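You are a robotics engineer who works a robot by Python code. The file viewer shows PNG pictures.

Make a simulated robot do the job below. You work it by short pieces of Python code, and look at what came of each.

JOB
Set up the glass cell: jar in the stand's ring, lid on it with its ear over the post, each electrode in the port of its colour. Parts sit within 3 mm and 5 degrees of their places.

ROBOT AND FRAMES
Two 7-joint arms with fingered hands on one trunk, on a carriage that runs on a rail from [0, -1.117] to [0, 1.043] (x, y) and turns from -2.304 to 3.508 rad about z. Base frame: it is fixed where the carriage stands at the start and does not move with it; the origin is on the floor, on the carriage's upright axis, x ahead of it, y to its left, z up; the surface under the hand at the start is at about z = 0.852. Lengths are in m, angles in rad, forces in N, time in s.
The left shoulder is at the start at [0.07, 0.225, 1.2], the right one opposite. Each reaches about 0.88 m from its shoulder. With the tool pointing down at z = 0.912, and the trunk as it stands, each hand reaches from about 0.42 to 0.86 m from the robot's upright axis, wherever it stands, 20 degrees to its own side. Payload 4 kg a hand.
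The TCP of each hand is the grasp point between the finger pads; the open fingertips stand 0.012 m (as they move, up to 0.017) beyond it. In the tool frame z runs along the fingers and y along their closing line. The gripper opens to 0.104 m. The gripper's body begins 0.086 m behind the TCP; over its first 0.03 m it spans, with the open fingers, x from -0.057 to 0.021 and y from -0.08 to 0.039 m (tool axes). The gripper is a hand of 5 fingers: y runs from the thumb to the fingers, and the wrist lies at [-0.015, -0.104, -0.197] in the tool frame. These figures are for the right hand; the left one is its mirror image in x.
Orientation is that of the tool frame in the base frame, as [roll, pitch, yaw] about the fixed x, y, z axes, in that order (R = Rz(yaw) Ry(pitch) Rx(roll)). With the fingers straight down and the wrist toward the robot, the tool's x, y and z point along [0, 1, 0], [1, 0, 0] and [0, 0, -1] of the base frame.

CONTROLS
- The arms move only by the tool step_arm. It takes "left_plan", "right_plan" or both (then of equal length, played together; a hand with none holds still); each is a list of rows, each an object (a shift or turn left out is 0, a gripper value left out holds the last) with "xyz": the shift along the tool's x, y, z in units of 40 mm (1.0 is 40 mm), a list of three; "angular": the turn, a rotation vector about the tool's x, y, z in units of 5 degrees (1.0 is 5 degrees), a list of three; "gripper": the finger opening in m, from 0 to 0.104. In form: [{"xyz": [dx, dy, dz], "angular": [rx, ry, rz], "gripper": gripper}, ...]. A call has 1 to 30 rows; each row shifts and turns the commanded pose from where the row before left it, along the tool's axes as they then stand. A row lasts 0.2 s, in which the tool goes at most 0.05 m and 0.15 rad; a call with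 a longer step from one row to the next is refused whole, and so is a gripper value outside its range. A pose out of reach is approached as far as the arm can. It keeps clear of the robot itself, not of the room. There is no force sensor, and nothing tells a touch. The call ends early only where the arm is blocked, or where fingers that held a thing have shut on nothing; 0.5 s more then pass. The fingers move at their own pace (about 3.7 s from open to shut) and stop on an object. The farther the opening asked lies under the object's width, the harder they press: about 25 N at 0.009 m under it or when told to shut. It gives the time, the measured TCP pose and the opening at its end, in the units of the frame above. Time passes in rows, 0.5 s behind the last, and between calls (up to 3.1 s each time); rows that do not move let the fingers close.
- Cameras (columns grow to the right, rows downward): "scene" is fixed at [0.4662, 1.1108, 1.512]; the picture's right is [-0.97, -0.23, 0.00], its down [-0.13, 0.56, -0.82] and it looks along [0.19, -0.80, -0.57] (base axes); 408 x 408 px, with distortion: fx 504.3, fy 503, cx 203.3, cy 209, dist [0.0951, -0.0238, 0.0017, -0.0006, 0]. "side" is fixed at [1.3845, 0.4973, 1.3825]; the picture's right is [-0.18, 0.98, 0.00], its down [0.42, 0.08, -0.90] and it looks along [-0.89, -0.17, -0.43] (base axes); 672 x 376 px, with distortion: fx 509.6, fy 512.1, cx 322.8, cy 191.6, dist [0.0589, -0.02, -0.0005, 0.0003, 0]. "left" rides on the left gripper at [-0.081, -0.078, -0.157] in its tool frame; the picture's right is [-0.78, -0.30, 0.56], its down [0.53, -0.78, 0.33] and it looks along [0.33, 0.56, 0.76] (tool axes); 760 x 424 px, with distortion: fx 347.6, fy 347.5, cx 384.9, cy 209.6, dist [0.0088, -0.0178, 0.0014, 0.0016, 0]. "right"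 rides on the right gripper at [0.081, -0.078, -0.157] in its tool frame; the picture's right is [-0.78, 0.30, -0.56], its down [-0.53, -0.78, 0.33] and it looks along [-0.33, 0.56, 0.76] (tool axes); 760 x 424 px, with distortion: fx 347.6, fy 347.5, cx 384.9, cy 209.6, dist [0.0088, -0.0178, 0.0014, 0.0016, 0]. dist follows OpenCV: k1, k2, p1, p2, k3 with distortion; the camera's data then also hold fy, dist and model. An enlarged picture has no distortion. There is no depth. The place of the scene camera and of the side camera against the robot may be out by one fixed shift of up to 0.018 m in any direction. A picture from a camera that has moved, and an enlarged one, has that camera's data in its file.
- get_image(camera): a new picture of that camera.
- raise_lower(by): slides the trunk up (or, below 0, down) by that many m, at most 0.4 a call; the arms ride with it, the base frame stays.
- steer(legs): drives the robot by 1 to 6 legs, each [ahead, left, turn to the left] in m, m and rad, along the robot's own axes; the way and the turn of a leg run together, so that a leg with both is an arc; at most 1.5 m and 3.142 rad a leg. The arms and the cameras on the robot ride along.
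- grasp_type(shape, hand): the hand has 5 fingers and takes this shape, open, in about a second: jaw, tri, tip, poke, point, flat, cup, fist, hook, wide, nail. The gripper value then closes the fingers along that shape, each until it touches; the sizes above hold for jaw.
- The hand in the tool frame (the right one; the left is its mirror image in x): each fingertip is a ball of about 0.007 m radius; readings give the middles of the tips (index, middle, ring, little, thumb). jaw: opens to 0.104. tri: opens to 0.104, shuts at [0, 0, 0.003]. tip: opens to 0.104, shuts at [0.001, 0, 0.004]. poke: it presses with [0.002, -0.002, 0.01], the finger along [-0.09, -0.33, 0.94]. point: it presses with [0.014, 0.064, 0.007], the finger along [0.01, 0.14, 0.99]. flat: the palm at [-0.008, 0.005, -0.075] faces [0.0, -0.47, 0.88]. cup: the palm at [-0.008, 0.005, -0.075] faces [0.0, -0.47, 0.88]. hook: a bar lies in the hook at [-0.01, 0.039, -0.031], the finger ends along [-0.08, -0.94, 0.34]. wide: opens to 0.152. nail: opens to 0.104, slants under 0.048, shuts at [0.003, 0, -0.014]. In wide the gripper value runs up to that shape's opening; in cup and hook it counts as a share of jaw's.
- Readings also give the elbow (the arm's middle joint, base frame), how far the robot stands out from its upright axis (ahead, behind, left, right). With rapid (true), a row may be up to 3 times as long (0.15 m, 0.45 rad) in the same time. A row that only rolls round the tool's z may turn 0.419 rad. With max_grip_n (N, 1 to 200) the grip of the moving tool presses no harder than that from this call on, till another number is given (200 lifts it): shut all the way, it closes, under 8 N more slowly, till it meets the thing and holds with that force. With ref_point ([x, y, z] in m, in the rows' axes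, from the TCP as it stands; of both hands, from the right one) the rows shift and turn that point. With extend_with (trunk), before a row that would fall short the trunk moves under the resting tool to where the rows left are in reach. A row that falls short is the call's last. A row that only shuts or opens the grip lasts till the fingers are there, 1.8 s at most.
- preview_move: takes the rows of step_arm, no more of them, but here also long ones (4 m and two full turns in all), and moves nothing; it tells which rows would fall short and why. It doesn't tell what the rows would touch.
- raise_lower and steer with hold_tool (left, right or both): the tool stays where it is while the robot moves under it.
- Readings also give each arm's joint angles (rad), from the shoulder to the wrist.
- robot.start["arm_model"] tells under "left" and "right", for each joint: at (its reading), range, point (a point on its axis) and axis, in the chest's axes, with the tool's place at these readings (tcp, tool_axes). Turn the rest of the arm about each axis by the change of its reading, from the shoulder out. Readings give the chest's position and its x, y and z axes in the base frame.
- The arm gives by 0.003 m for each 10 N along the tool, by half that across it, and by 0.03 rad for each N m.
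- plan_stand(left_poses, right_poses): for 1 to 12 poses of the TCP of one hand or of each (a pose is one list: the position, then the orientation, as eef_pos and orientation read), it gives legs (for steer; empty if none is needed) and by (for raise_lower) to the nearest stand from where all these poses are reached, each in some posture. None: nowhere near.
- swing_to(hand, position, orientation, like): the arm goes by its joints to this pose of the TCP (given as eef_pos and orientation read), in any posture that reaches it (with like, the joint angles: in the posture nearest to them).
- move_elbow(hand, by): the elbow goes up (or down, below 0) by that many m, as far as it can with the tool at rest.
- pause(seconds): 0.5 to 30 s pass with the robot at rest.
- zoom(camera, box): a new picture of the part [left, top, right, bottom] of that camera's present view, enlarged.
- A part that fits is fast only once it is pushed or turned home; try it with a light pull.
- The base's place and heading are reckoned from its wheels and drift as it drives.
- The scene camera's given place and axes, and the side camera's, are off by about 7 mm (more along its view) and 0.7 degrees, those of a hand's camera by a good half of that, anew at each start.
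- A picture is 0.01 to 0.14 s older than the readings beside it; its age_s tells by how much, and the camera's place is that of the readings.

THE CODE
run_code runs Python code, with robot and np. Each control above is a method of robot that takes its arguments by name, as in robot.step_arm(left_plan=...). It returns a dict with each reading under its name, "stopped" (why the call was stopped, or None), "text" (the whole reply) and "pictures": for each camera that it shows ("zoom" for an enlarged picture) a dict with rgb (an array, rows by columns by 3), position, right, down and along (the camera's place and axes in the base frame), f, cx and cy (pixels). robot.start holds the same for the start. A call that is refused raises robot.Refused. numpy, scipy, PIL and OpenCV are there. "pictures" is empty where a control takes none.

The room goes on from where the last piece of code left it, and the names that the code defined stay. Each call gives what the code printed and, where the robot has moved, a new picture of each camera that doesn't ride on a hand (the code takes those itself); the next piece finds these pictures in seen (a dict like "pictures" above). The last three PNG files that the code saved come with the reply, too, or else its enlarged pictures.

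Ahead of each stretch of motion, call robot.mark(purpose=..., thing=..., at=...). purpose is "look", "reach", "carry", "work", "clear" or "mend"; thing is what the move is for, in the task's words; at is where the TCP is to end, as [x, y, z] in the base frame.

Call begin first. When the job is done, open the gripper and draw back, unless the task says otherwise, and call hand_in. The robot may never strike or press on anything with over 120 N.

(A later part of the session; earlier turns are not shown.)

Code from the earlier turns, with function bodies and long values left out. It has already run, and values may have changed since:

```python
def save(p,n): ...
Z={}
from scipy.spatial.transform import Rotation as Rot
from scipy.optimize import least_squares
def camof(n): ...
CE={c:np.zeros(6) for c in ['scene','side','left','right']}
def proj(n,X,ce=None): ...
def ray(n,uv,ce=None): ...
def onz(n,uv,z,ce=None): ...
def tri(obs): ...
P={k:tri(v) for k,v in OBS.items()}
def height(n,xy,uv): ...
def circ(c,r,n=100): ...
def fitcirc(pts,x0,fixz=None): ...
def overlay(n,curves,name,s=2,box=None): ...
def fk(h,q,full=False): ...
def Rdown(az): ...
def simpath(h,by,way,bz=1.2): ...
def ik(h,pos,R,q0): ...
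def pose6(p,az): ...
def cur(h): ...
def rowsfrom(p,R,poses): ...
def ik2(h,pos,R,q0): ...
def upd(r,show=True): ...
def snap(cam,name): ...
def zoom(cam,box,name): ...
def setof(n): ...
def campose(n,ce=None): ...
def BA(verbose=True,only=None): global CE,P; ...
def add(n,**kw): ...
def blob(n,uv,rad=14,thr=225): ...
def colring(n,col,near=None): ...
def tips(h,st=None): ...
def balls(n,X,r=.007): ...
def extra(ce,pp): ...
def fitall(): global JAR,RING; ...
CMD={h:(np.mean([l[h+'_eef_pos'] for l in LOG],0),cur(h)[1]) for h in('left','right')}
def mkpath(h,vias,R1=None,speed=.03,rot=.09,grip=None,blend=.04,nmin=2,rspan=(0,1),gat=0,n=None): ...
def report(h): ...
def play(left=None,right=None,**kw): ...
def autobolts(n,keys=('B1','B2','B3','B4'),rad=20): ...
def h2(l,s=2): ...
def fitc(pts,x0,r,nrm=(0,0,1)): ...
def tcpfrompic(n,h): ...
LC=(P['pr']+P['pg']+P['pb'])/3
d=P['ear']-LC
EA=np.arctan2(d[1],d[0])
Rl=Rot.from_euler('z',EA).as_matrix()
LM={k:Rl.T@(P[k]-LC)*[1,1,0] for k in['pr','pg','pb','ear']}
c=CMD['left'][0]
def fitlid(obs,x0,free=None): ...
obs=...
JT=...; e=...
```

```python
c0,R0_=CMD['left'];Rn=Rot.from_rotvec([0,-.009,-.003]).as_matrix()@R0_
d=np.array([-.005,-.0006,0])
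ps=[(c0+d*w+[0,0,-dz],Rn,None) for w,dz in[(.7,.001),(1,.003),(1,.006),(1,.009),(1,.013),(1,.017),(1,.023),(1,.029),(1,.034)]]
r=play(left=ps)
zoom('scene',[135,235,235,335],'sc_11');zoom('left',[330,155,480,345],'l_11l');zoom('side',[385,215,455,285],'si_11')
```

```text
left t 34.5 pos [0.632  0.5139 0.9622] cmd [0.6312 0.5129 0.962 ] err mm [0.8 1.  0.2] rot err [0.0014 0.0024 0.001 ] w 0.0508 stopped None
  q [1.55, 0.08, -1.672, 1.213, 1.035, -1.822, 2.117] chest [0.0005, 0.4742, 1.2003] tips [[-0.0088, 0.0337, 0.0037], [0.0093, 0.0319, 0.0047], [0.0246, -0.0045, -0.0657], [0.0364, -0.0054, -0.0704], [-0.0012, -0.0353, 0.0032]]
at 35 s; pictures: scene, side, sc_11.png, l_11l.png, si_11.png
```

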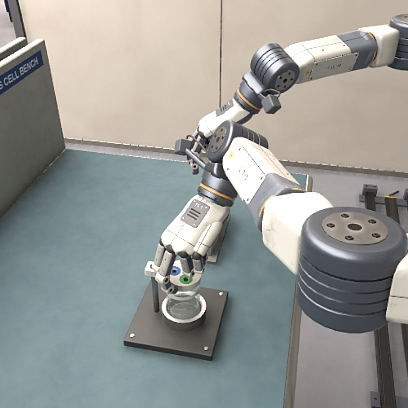

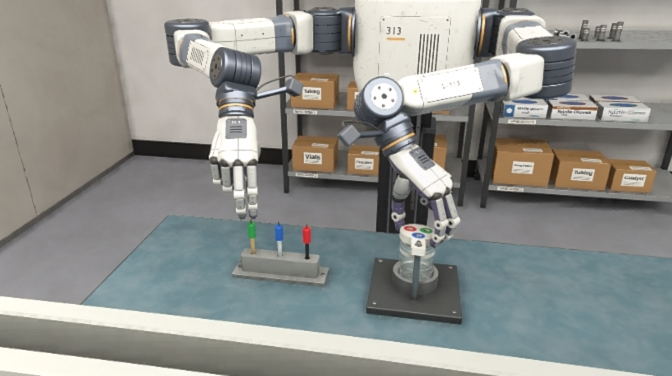

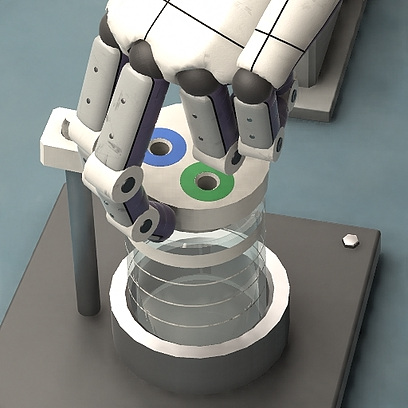

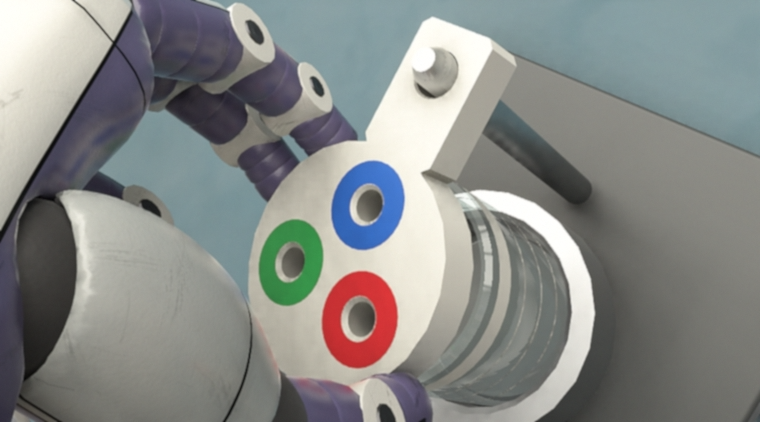

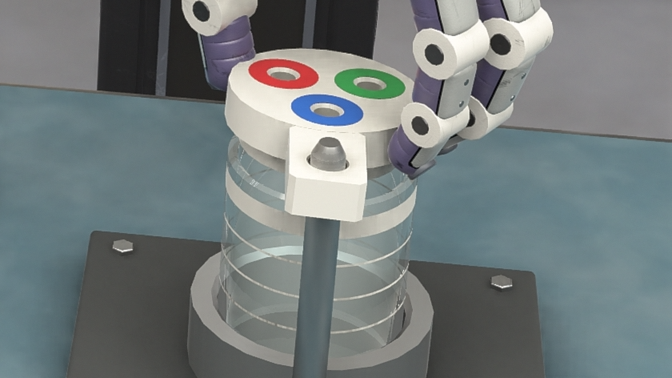

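```python
obs=[(n,'p'+c,colring(n,c),.6) for n in['l_11l','si_11'] for c in 'rgb']+[('l_11l','ear',(436,72),1.2),('si_11','ear',(327.5,161),1.2),('sc_11','pg',(206.5,180.5),.8),('sc_11','pb',(161,147.5),.8)]
lp,lR=fitlid(obs,[.636,.512,.963],'l_11')
zoom('side',[400,225,440,255],'si_11b');zoom('scene',[138,250,208,320],'sc_11b');zoom('left',[400,155,480,235],'l_11b')
```

```text
lid [0.6341 0.5115 0.9637] rot deg [-2.4398 -4.6917  0.7581] ear [0.6842 0.5123 0.9678] res [ 0.5  0.2 -0.3  0.1 -0.1 -0.3  0.1 -0.3  0.4  0.2 -0.   0.2 -0.   0.5 -0.2  0.1  1.2  0.6 -1.2 -1.2  0.9  1.2 -0.2 -0.7  0.3 -0.2] sd [0.0002 0.0001 0.0001 0.0084 0.0053 0.0041]
at 35 s; pictures: si_11b.png, sc_11b.png, l_11b.png
```

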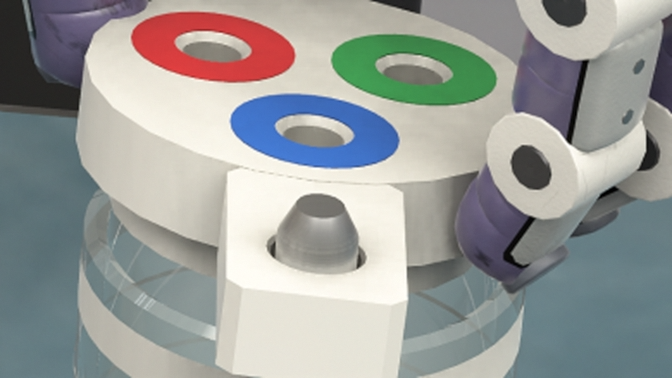

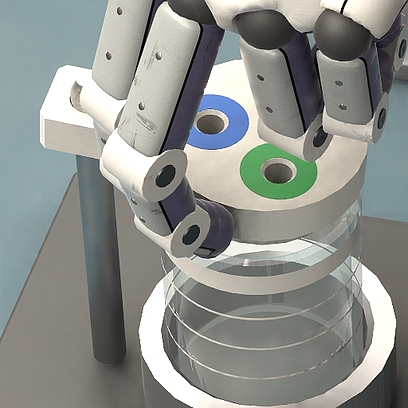

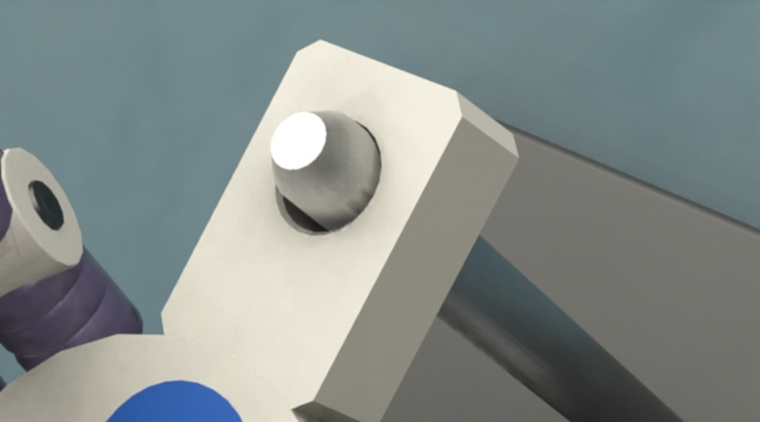

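```python
c0,R0_=CMD['left'];rv=np.radians([2.44,4.69,-.76])*.8;Rn=Rot.from_rotvec(rv).as_matrix()@R0_
t=np.array([.6352,.5123,.9655])
c1=Rot.from_rotvec(rv).apply(c0-lp)+t;print(c1-c0)
r=play(left=mkpath('left',[c1],Rn,n=3))
zoom('scene',[135,235,235,335],'sc_12');zoom('left',[330,155,480,345],'l_12l');zoom('side',[385,215,455,285],'si_12')
```

```text
[0.001  0.0009 0.002 ]
left t 35.5 pos [0.6329 0.5143 0.9647] cmd [0.6322 0.5138 0.964 ] err mm [0.7 0.5 0.7] rot err [-0.0019 -0.0046 -0.0033] w 0.0509 stopped None
  q [1.555, 0.047, -1.672, 1.14, 1.061, -1.84, 2.033] chest [0.0001, 0.4746, 1.2003] tips [[-0.0088, 0.0337, 0.0037], [0.0093, 0.0319, 0.0047], [0.025, -0.004, -0.0651], [0.0364, -0.0054, -0.0704], [0.0004, -0.0343, 0.0031]]
at 36 s; pictures: scene, side, sc_12.png, l_12l.png, si_12.png
```

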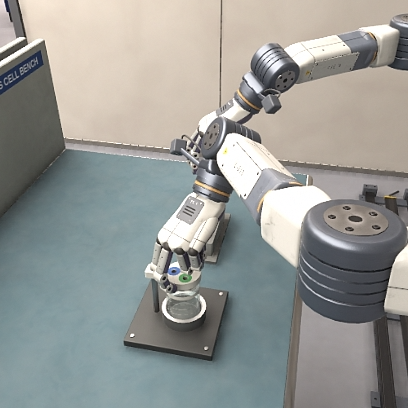

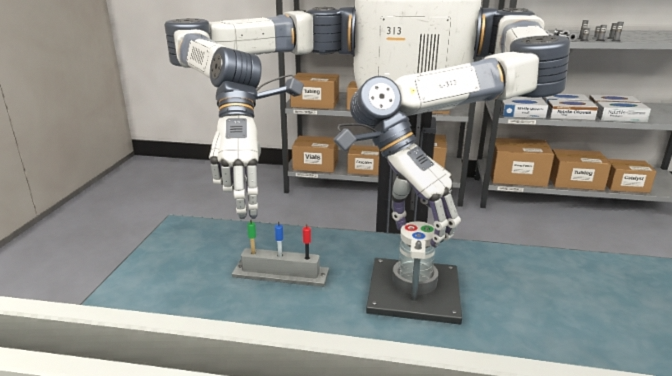

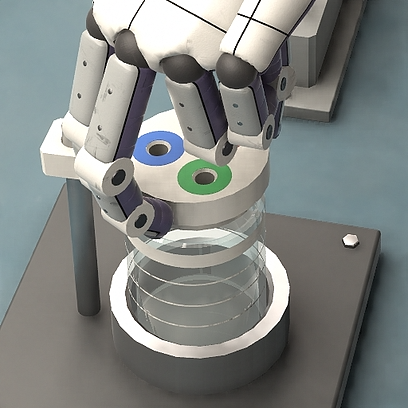

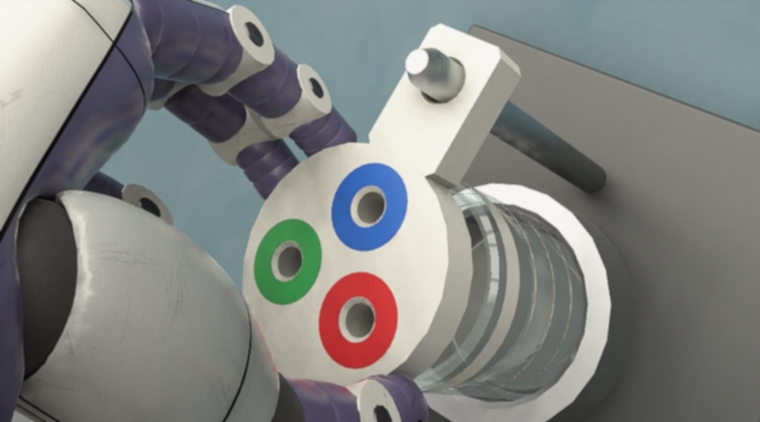

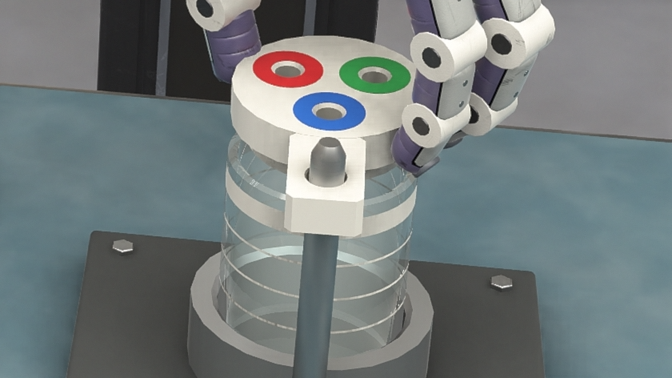

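```python
obs=[(n,'p'+c,colring(n,c),.6) for n in['l_12l','si_12'] for c in 'rgb']+[('l_12l','ear',(443.5,79.5),1.2),('si_12','ear',(326,177),1.2),('sc_12','pg',(204.5,176.5),.8),('sc_12','pb',(158.5,149),.8)]
lp,lR=fitlid(obs,[.636,.512,.963],'l_12')
```

```text
lid [0.6345 0.5126 0.9654] rot deg [ 1.3685  2.8293 -0.5521] ear [0.6847 0.5122 0.9629] res [ 0.2 -0.4 -0.1  0.1  0.2  0.2  0.1 -0.3  0.4  0.1  0.2  1.  -0.5  0.4 -0.4 -0.4  0.4 -0.3  0.2 -1.   0.2  0.4  0.7 -0.3 -0.  -0.2] sd [0.0002 0.0001 0.0001 0.009  0.0057 0.0042]
at 36 s; pictures: none, as the robot has not moved
```

```python
c0,R0_=CMD['left'];rv=np.radians([-1.2,-2.4,.4])
c1=Rot.from_rotvec(rv).apply(c0-lp)+np.array([.6355,.5123,lp[2]])
ps=[(c0+(c1-c0)*w-[0,0,dz],Rot.from_rotvec(rv*w).as_matrix()@R0_,None) for w,dz in[(.4,.0015),(.8,.0035),(1,.006),(1,.0085),(1,.011),(1,.0135),(1,.0155)]]
r=play(left=ps)
zoom('scene',[135,235,235,335],'sc_13');zoom('left',[330,155,480,345],'l_13l');zoom('side',[385,215,455,285],'si_13')
obs=[(n,'p'+c,colring(n,c),.6) for n in['l_13l','si_13'] for c in 'rgb']
lp,lR=fitlid(obs,[.636,.512,.953],'l_13')
```

```text
left t 37.1 pos [0.6351 0.5135 0.9547] cmd [0.6333 0.5134 0.9484] err mm [1.8 0.1 6.3] rot err [-0.0059 -0.0038  0.0016] w 0.0516 stopped None
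  q [1.532, 0.066, -1.67, 1.171, 1.03, -1.812, 2.086] chest [-0.0018, 0.4755, 1.2008] tips [[-0.0088, 0.0337, 0.0037], [0.0093, 0.0319, 0.0047], [0.025, -0.004, -0.0651], [0.0364, -0.0054, -0.0704], [0.0004, -0.0343, 0.0031]]
lid [0.6363 0.5116 0.9571] rot deg [ 3.6089  6.7676 -0.5045] ear [0.6863 0.5114 0.9511] res [ 0.4  0.2 -0.1  0.  -0.2 -0.2  0.  -0.3  0.4  0.1 -0.3  0.2  0.4  0.2 -0.2 -0.2  0.1 -0.2] sd [0.0011 0.0001 0.0006 0.0103 0.01   0.006 ]
at 37 s; pictures: scene, side, sc_13.png, l_13l.png, si_13.png
```

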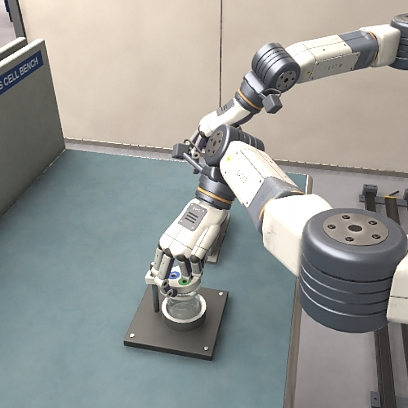

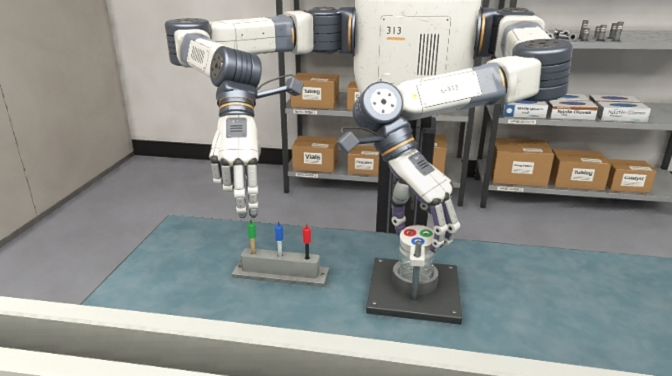

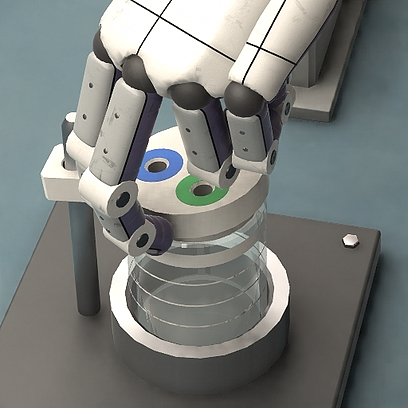

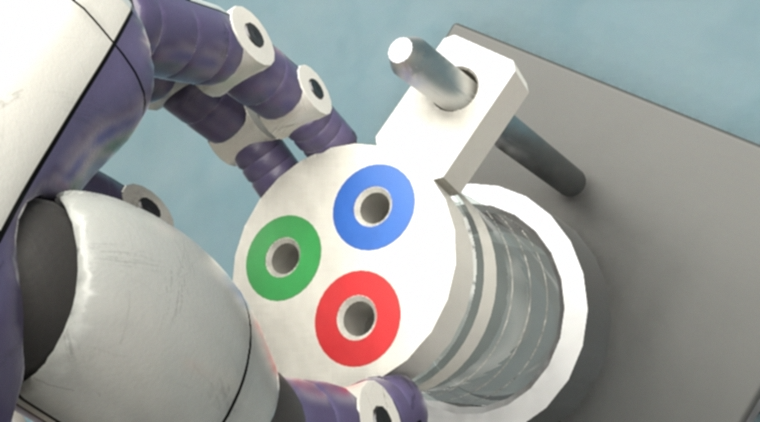

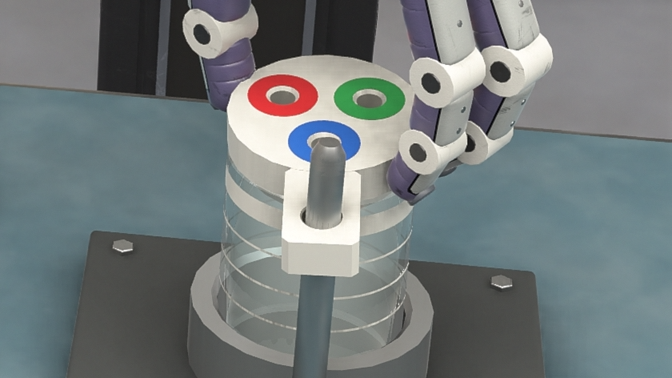

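```python
zoom('scene',[145,255,213,323],'sc_13b');zoom('left',[380,220,490,330],'l_13b');zoom('side',[392,235,442,270],'si_13b')
def lcirc(lp,lR,r,z,n=50): return lp+circ([0,0,z],r,n)@lR.T
for n in['sc_13b','l_13b','si_13b']: overlay(n,[circ(JT[:3],.0292,50),lcirc(lp,lR,.030,0),lcirc(lp,lR,.025,-.0186)],n+'.png',3 if n[:2]=='sc' else 2)
```

```text
at 37 s; pictures: sc_13b.png, l_13b.png, si_13b.png
```

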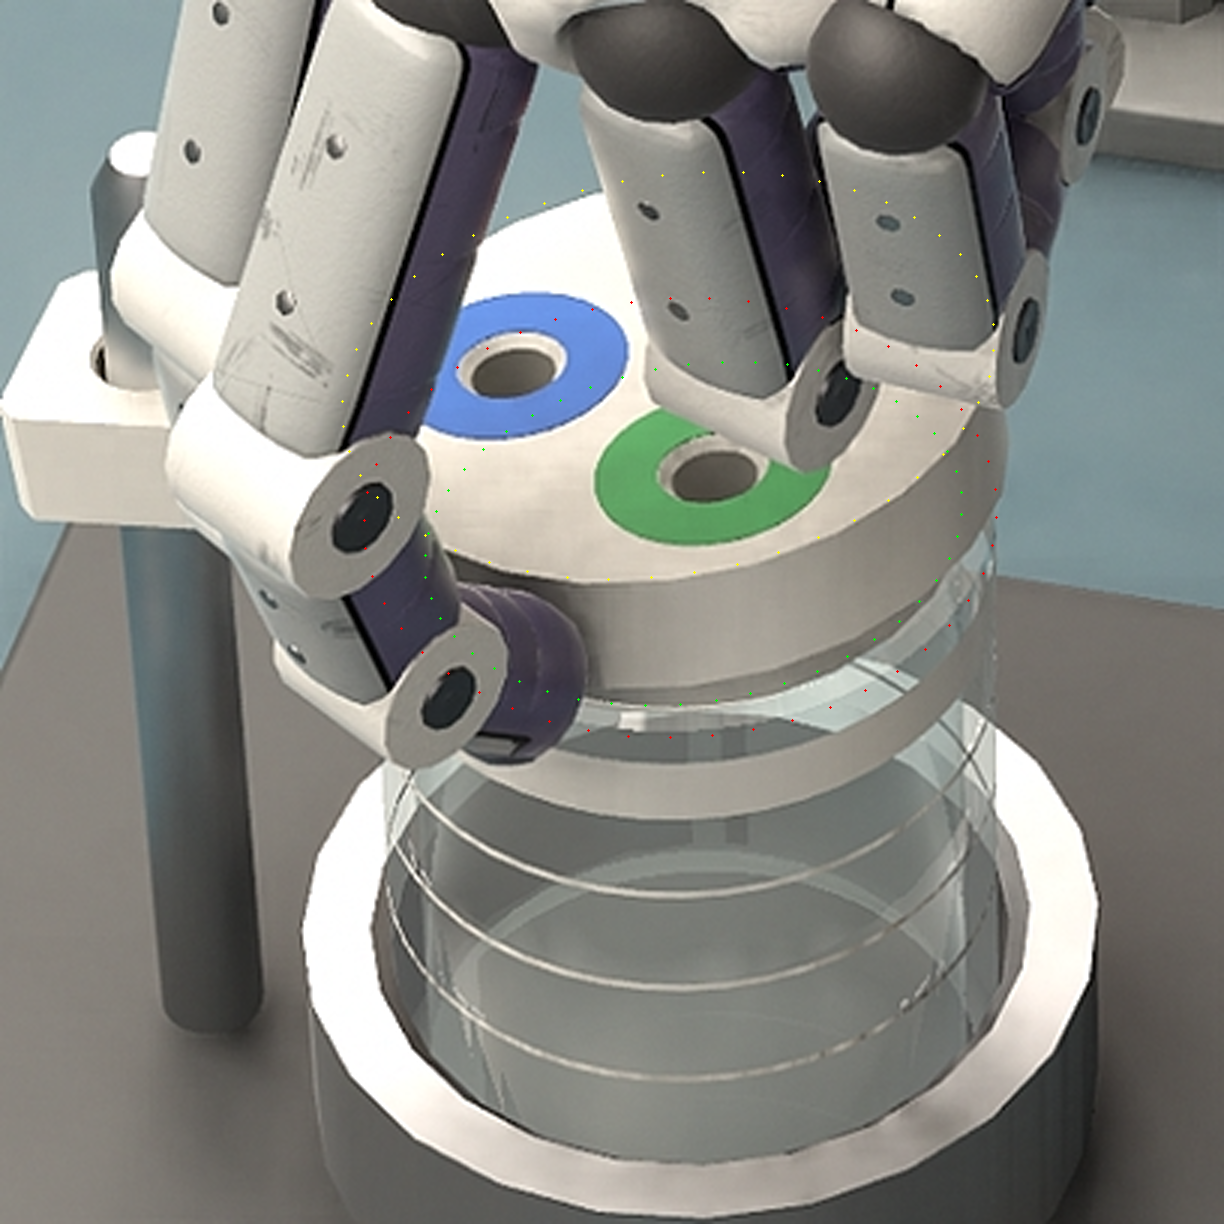

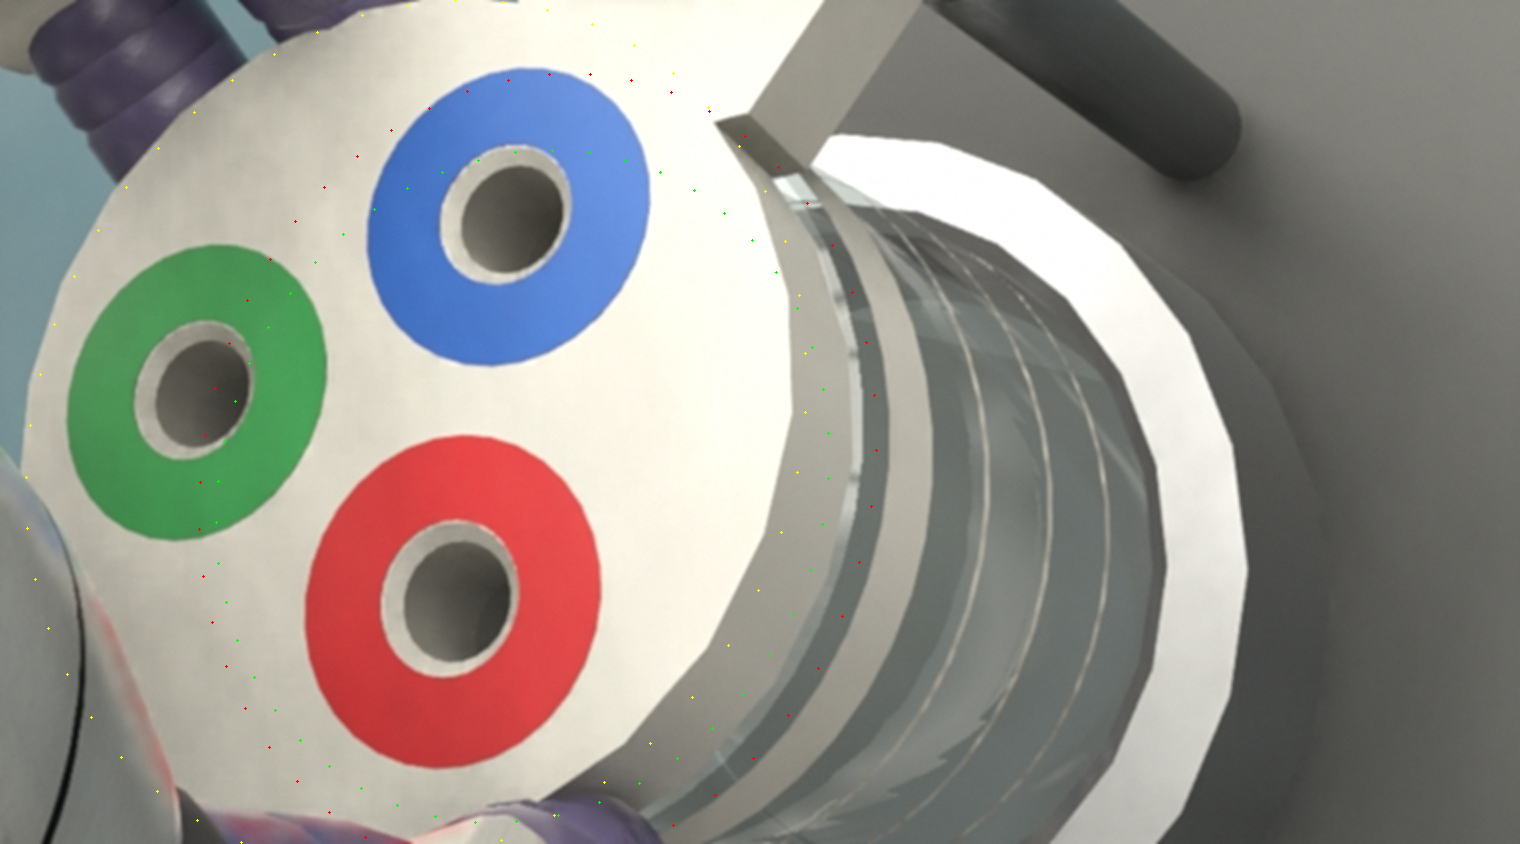

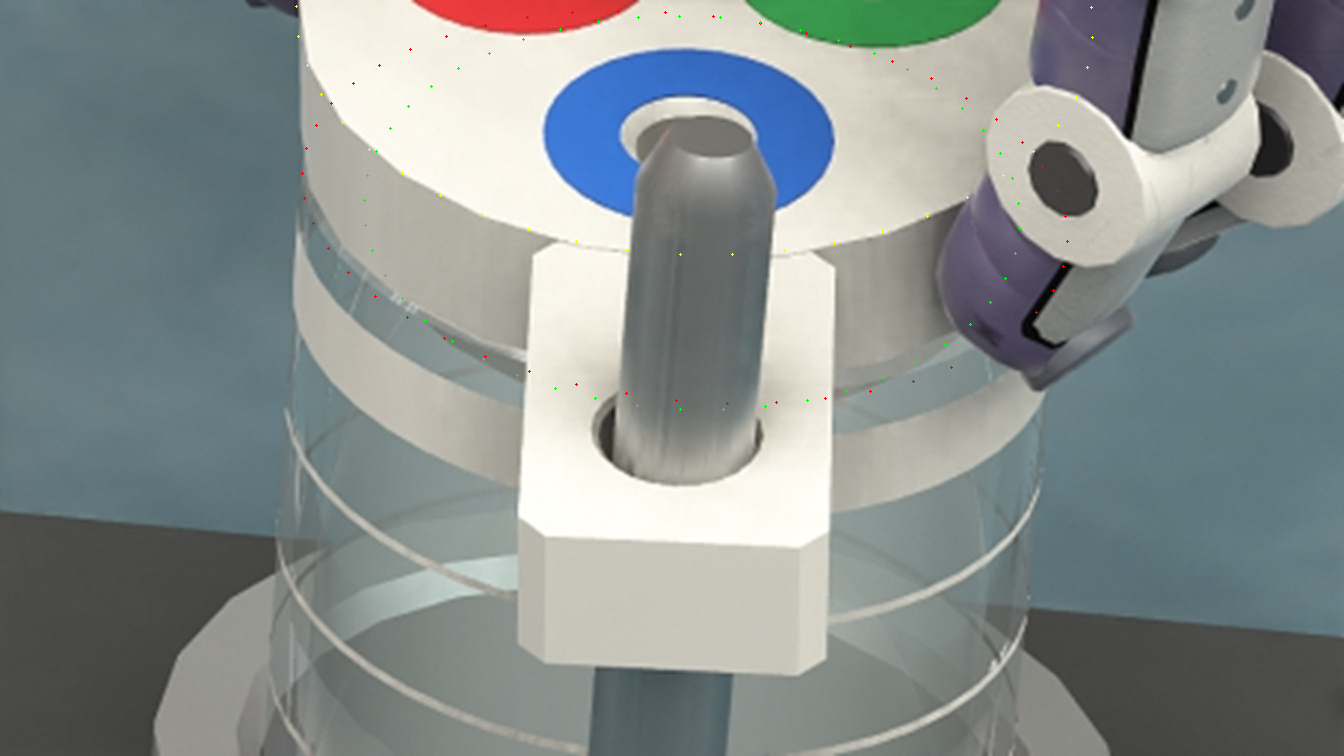

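```python
robot.mark(purpose='mend',thing='lid',at=[.634,.513,.95])
c0,R0_=CMD['left']
r=play(left=mkpath('left',[[c0[0]+.0006,c0[1]-.0003,.9585]],Rot.from_rotvec(np.radians([-.4,-.8,0])).as_matrix()@R0_,n=3))
def fitlid(obs,x0,free=None,fixed=()):
    def f(x):
        R=Rot.from_rotvec(x[3:6]).as_matrix();ce=dict(CE)
        if free: ce[free]=x[6:]
        r=[(proj(n,x[:3]+R@LM[k],ce)[0]-uv)/s for n,k,uv,s in obs]+[(proj(n,P[k],ce)[0]-uv)/s for n,k,uv,s in fixed]
        return np.concatenate(r+[x[6:]/([.001]*3+[.003]*3)])
    s=least_squares(f,np.r_[x0,np.zeros(9)],x_scale=.01);R=Rot.from_rotvec(s.x[3:6]).as_matrix()
    if free: CE[free]=s.x[6:]
    print('lid',s.x[:3],'rot deg',np.degrees(s.x[3:6]),'ear',s.x[:3]+R@LM['ear'],'plug',s.x[:3]+R@[0,0,-.0186],'res',np.round(s.fun,1),'sd',np.sqrt(np.diag(np.linalg.inv(s.jac.T@s.jac)))[:6]);return s.x[:3],R
zoom('scene',[145,255,213,323],'sc_14');zoom('left',[330,155,480,345],'l_14l');zoom('side',[385,215,455,285],'si_14')
obs=[(n,'p'+c,colring(n,c),.6) for n in['l_14l','si_14'] for c in 'rgb' if (n,c)!=('si_14','b')]
lp,lR=fitlid(obs,[.636,.512,.953],'l_14')
overlay('sc_14',[circ(JT[:3],.0292,50),lcirc(lp,lR,.030,0),np.array([lp+lR@LM[k] for k in LM])],'sc_14.png',3)
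```

```text
left t 37.9 pos [0.634  0.5129 0.9567] cmd [0.6339 0.5131 0.9585] err mm [ 0.1 -0.2 -1.8] rot err [ 0.0018  0.0074 -0.0004] w 0.0514 stopped None
  q [1.538, 0.07, -1.667, 1.185, 1.028, -1.82, 2.093] chest [0.0002, 0.4759, 1.2009] tips [[-0.0088, 0.0337, 0.0037], [0.0093, 0.0319, 0.0047], [0.025, -0.004, -0.0651], [0.0364, -0.0054, -0.0704], [0.0004, -0.0343, 0.0031]]
lid [0.6349 0.5117 0.9587] rot deg [ 0.9987  1.5573 -0.2491] ear [0.6852 0.5115 0.9573] plug [0.6344 0.512  0.9401] res [ 0.2  0.1 -0.2 -0.   0.  -0.1 -0.1 -0.2  0.1  0.2  0.   0.1 -0.3 -0.1 -0.1 -0. ] sd [0.0011 0.0001 0.0006 0.0101 0.0178 0.0086]
at 38 s; pictures: scene, side, l_14l.png, si_14.png, sc_14.png
```

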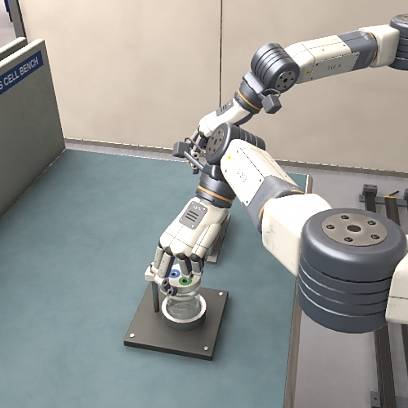

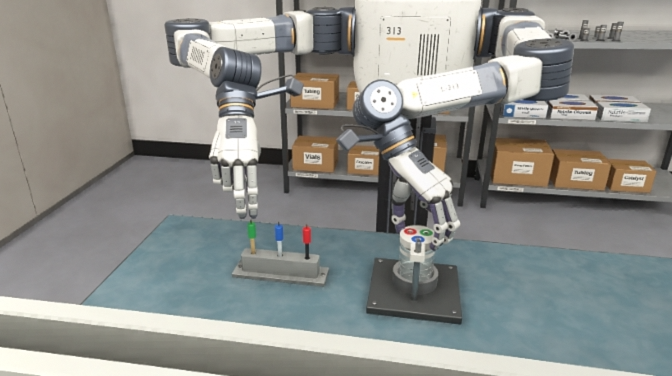

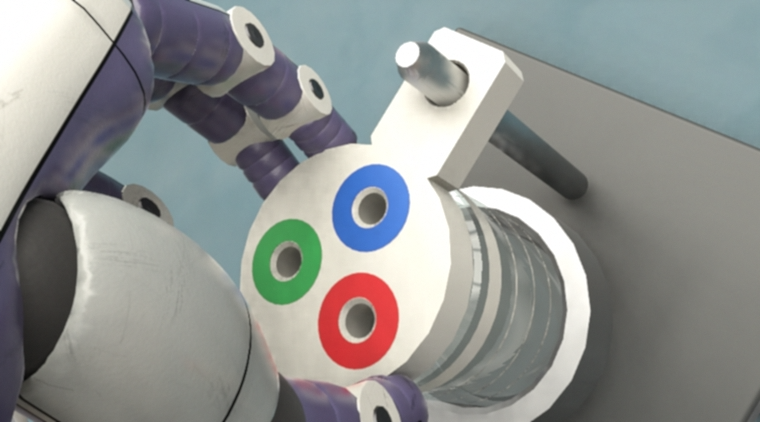

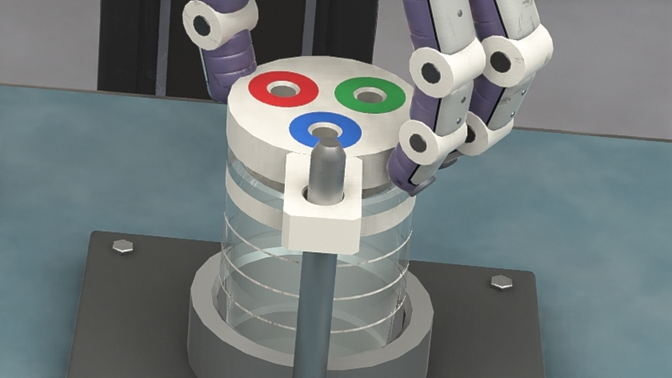

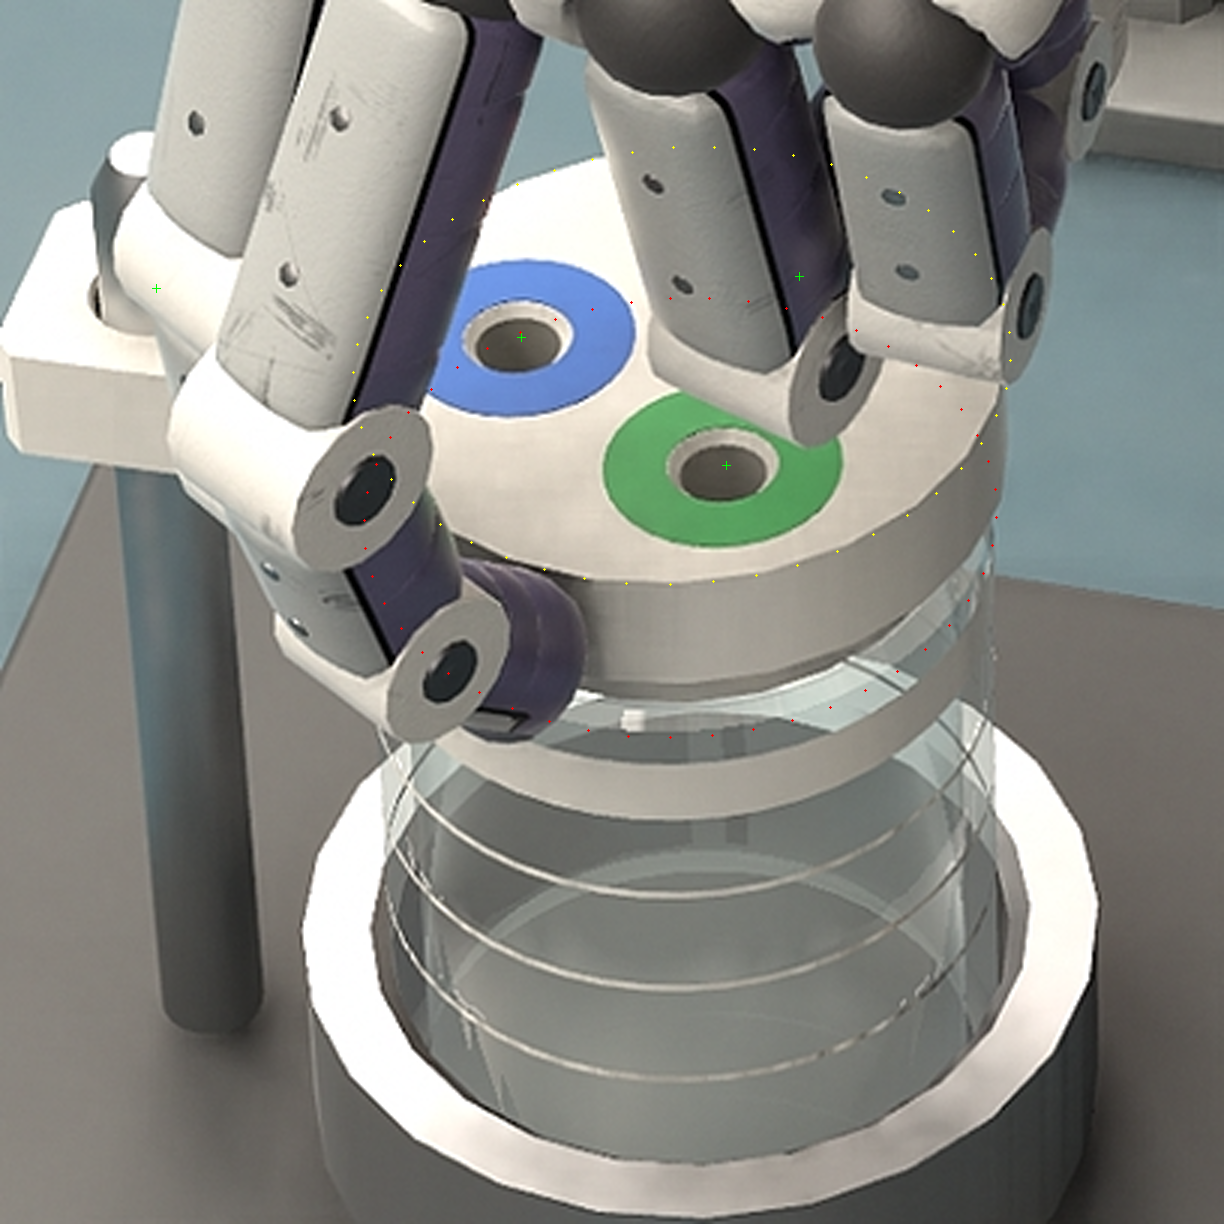

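```python
from scipy.ndimage import map_coordinates,gaussian_filter
from scipy.optimize import minimize
def ridge(n):
    g=Z[n]['rgb'].astype(float).mean(2);return gaussian_filter(g,.8)-gaussian_filter(g,3)
def jarfit(ns,x0):
    Rg={n:np.clip(ridge(n),-10,25) for n in ns}
    def sc(x):
        s=0
        for n in ns:
            c,_=campose(n);a=np.arctan2(c[1]-x[1],c[0]-x[0])+np.linspace(-1.45,1.45,120)
            for k in range(3):
                X=np.stack([x[0]+x[3]*np.cos(a),x[1]+x[3]*np.sin(a),0*a+x[2]-k*x[4]],1);uv=proj(n,X);s+=map_coordinates(Rg[n],[uv[:,1],uv[:,0]],order=1).mean()
        return -s
    best=min((minimize(lambda y:sc(y/1e3),np.array(x0)*1e3+np.random.randn(5)*[.5,.5,.5,.2,.2],method='Nelder-Mead',options=dict(xatol=.01,fatol=.001,initial_simplex=None)) for i in range(1)),key=lambda r:r.fun)
    rs=[]
    for i in range(8):
        y0=np.array(x0)*1e3+np.random.randn(5)*[.5,.5,.5,.2,.2];rs.append(minimize(lambda y:sc(y/1e3),y0,method='Nelder-Mead',options=dict(xatol=.01,fatol=.001,initial_simplex=np.vstack([y0,y0+np.eye(5)*.4]))))
    b=min(rs,key=lambda r:r.fun);return b.x/1e3,b.fun
zs=[height('sc_14',JT[:2]+.029*np.array([-.27,.96]),h2([(675,v)],3)[0])[2] for v in(895,989,1080)];print(zs)
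for ns in(['sc_6','si_6'],['sc_14','si_14']): print(jarfit(ns,[.6357,.5124,zs[0],.029,zs[0]-zs[1]]))
obs+=[('sc_14','pg',h2([(723,465)],3)[0],.5),('sc_14','pb',h2([(517.5,337)],3)[0],.5)]
lp,lR=fitlid(obs,[.636,.512,.953],'l_14',[('l_14l','post',blob('l_14l',(407,54),16,245),.7)])
```

```text
[np.float64(0.9198265951647379), np.float64(0.9076741484432999), np.float64(0.8957136169070375)]
(array([0.6363, 0.5122, 0.9198, 0.0289, 0.012 ]), np.float64(-78.74364349021604))
(array([0.636 , 0.5121, 0.9196, 0.0289, 0.012 ]), np.float64(-82.25938331498081))
lid [0.6352 0.5117 0.9588] rot deg [ 0.8123  1.7725 -0.0921] ear [0.6854 0.5117 0.9572] plug [0.6346 0.512  0.9402] res [ 0.1 -0.1 -0.3  0.3  0.  -0.1  0.  -0.1  0.3  0.5 -0.1 -0.3  0.3 -0.   0.1 -0.1  0.1 -0.1 -0.3 -0.  -0.1 -0.1] sd [0.0001 0.0001 0.0001 0.0088 0.0083 0.0051]
at 38 s; pictures: none, as the robot has not moved
```

```python
c0,R0_=CMD['left'];rv=np.radians([-.8,-1.8,0]);d=np.array([.0009,.0003,0])
ps=[(c0+d*w-[0,0,dz],Rot.from_rotvec(rv*w).as_matrix()@R0_,None) for w,dz in[(.6,0),(1,0),(1,.0015),(1,.0035)]]
r=play(left=ps)
def lidlook(i):
    sc,l,si=f'sc_{i}',f'l_{i}l',f'si_{i}'
    zoom('scene',[145,255,213,323],sc);zoom('left',[330,155,480,345],l);zoom('side',[385,215,455,285],si)
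    obs=[(n,'p'+c,colring(n,c),.6) for n in[l,si] for c in 'rgb' if (n,c)!=(si,'b')]
    lp,lR=fitlid(obs,[.636,.512,.953],f'l_{i}')
    overlay(sc,[circ(JT[:3],.0292,50),lcirc(lp,lR,.030,0),np.array([lp+lR@LM[k] for k in LM])],sc+'.png',3);return obs
obs=lidlook(15)
```

```text
left t 39.2 pos [0.6348 0.514  0.9545] cmd [0.6348 0.5134 0.955 ] err mm [-0.   0.6 -0.5] rot err [0.0031 0.0044 0.0026] w 0.0512 stopped None
  q [1.56, 0.086, -1.695, 1.222, 1.044, -1.794, 2.136] chest [-0.0007, 0.4753, 1.1948] tips [[-0.0088, 0.0337, 0.0037], [0.0093, 0.0319, 0.0047], [0.025, -0.004, -0.0651], [0.0364, -0.0054, -0.0704], [0.0004, -0.0343, 0.0031]]
lid [0.6368 0.5124 0.9579] rot deg [-0.2194 -0.8352 -0.3104] ear [0.6871 0.5122 0.9586] plug [0.6371 0.5124 0.9393] res [ 0.3  0.2 -0.3  0.   0.1 -0.1 -0.2 -0.3  0.3  0.3  0.4  0.3 -0.4 -0.2  0.1 -0.1] sd [0.0011 0.0001 0.0006 0.0099 0.0176 0.0084]
at 39 s; pictures: scene, side, l_15l.png, si_15.png, sc_15.png
```

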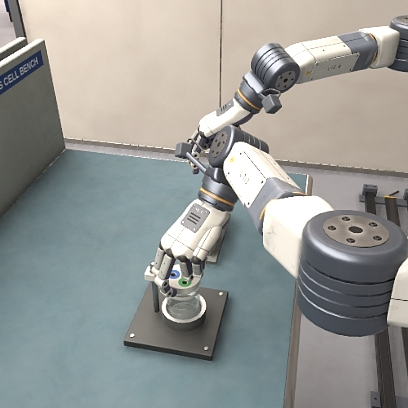

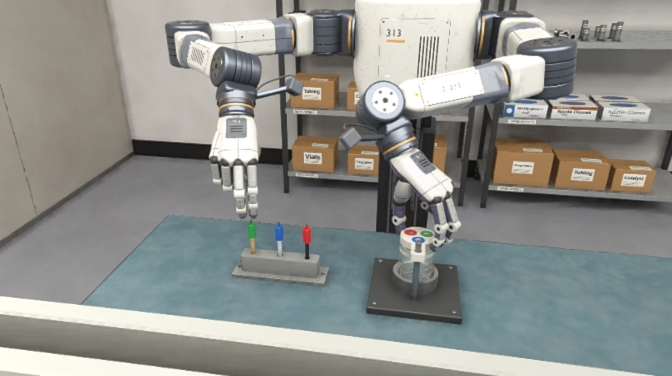

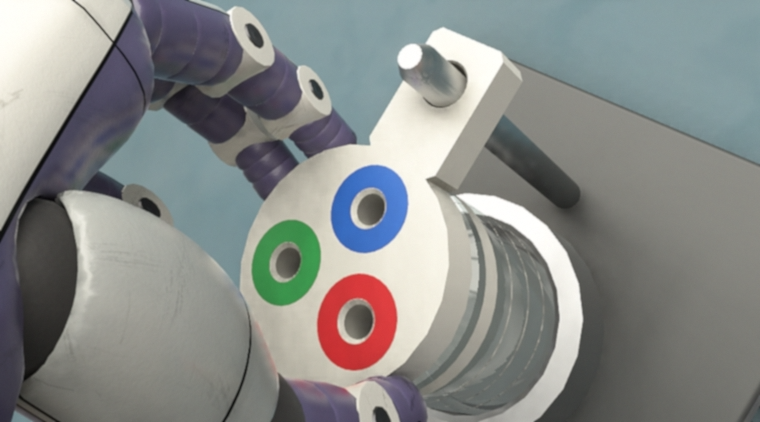

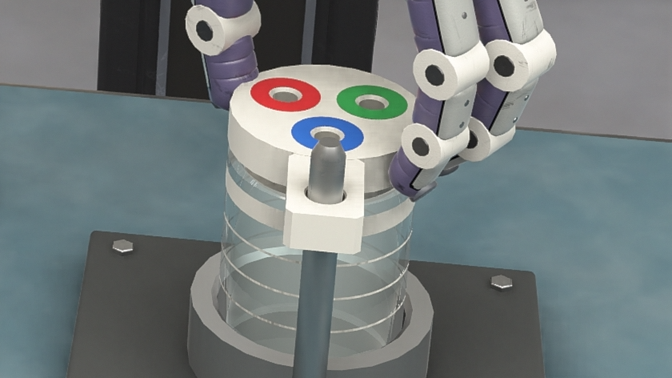

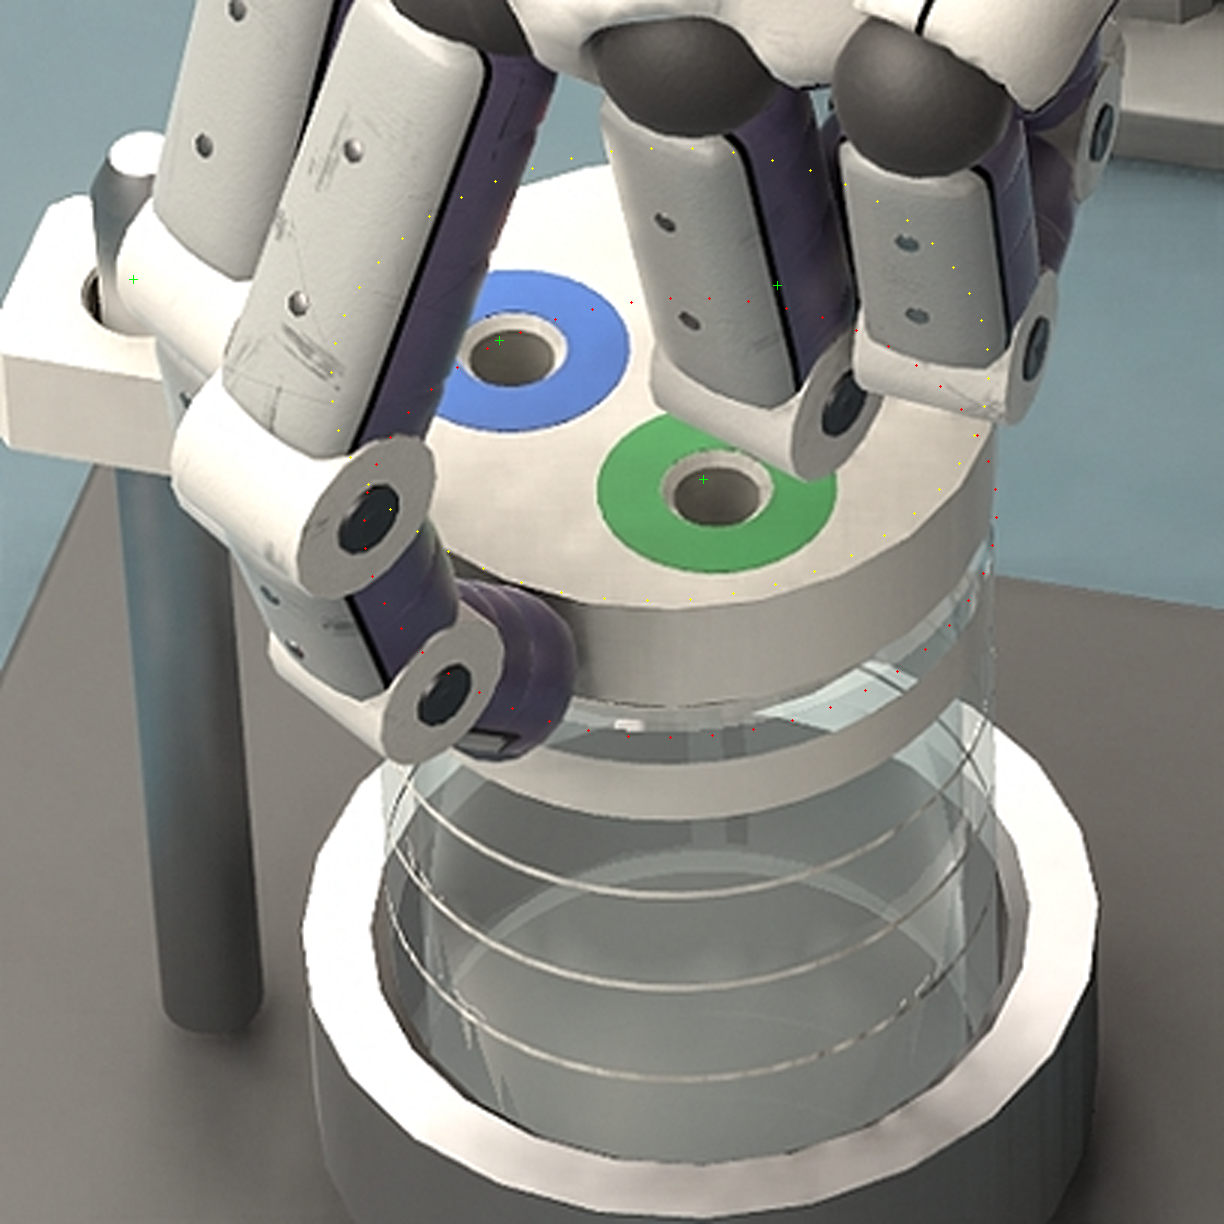

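```python
obs+=[('sc_15','pg',h2([(717,489.5)],3)[0],.5),('sc_15','pb',h2([(511,350)],3)[0],.5)]
lp,lR=fitlid(obs,[.636,.512,.953],'l_15')
robot.mark(purpose='work',thing='lid',at=[.635,.513,.949])
c0,R0_=CMD['left']
r=play(left=[(c0-[0,0,dz],R0_,None) for dz in[.002,.004,.006,.008]])
obs=lidlook(16)
```

```text
lid [0.6356 0.5126 0.9571] rot deg [-0.4662 -0.7057 -0.1075] ear [0.6859 0.5125 0.9577] plug [0.6358 0.5124 0.9385] res [ 0.2 -0.2 -0.   0.4 -0.1  0.   0.2 -0.1  0.5  0.7 -0.2 -0.7  0.4  0.1  0.2  1.2 -0.1 -0.8  0.  -0.2] sd [0.0001 0.0001 0.0001 0.0088 0.0085 0.0053]
left t 40.5 pos [0.6345 0.5136 0.951 ] cmd [0.6348 0.5134 0.947 ] err mm [-0.3  0.2  4. ] rot err [-0.0005 -0.0015  0.0026] w 0.0512 stopped None
  q [1.548, 0.087, -1.696, 1.22, 1.033, -1.785, 2.142] chest [-0.0016, 0.4765, 1.1954] tips [[-0.0088, 0.0337, 0.0037], [0.0093, 0.0319, 0.0047], [0.025, -0.004, -0.0651], [0.0364, -0.0054, -0.0704], [0.0004, -0.0343, 0.0031]]
lid [0.6348 0.512  0.9521] rot deg [ 0.1253 -0.0149 -0.3066] ear [0.685  0.5118 0.9521] plug [0.6348 0.5121 0.9335] res [ 0.2 -0.1 -0.1 -0.1 -0.1  0.2 -0.1 -0.1  0.1  0.1  0.1 -0.   0.1  0.   0.  -0. ] sd [0.0011 0.0001 0.0006 0.0101 0.0179 0.0084]
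at 40 s; pictures: scene, side, l_16l.png, si_16.png, sc_16.png
```

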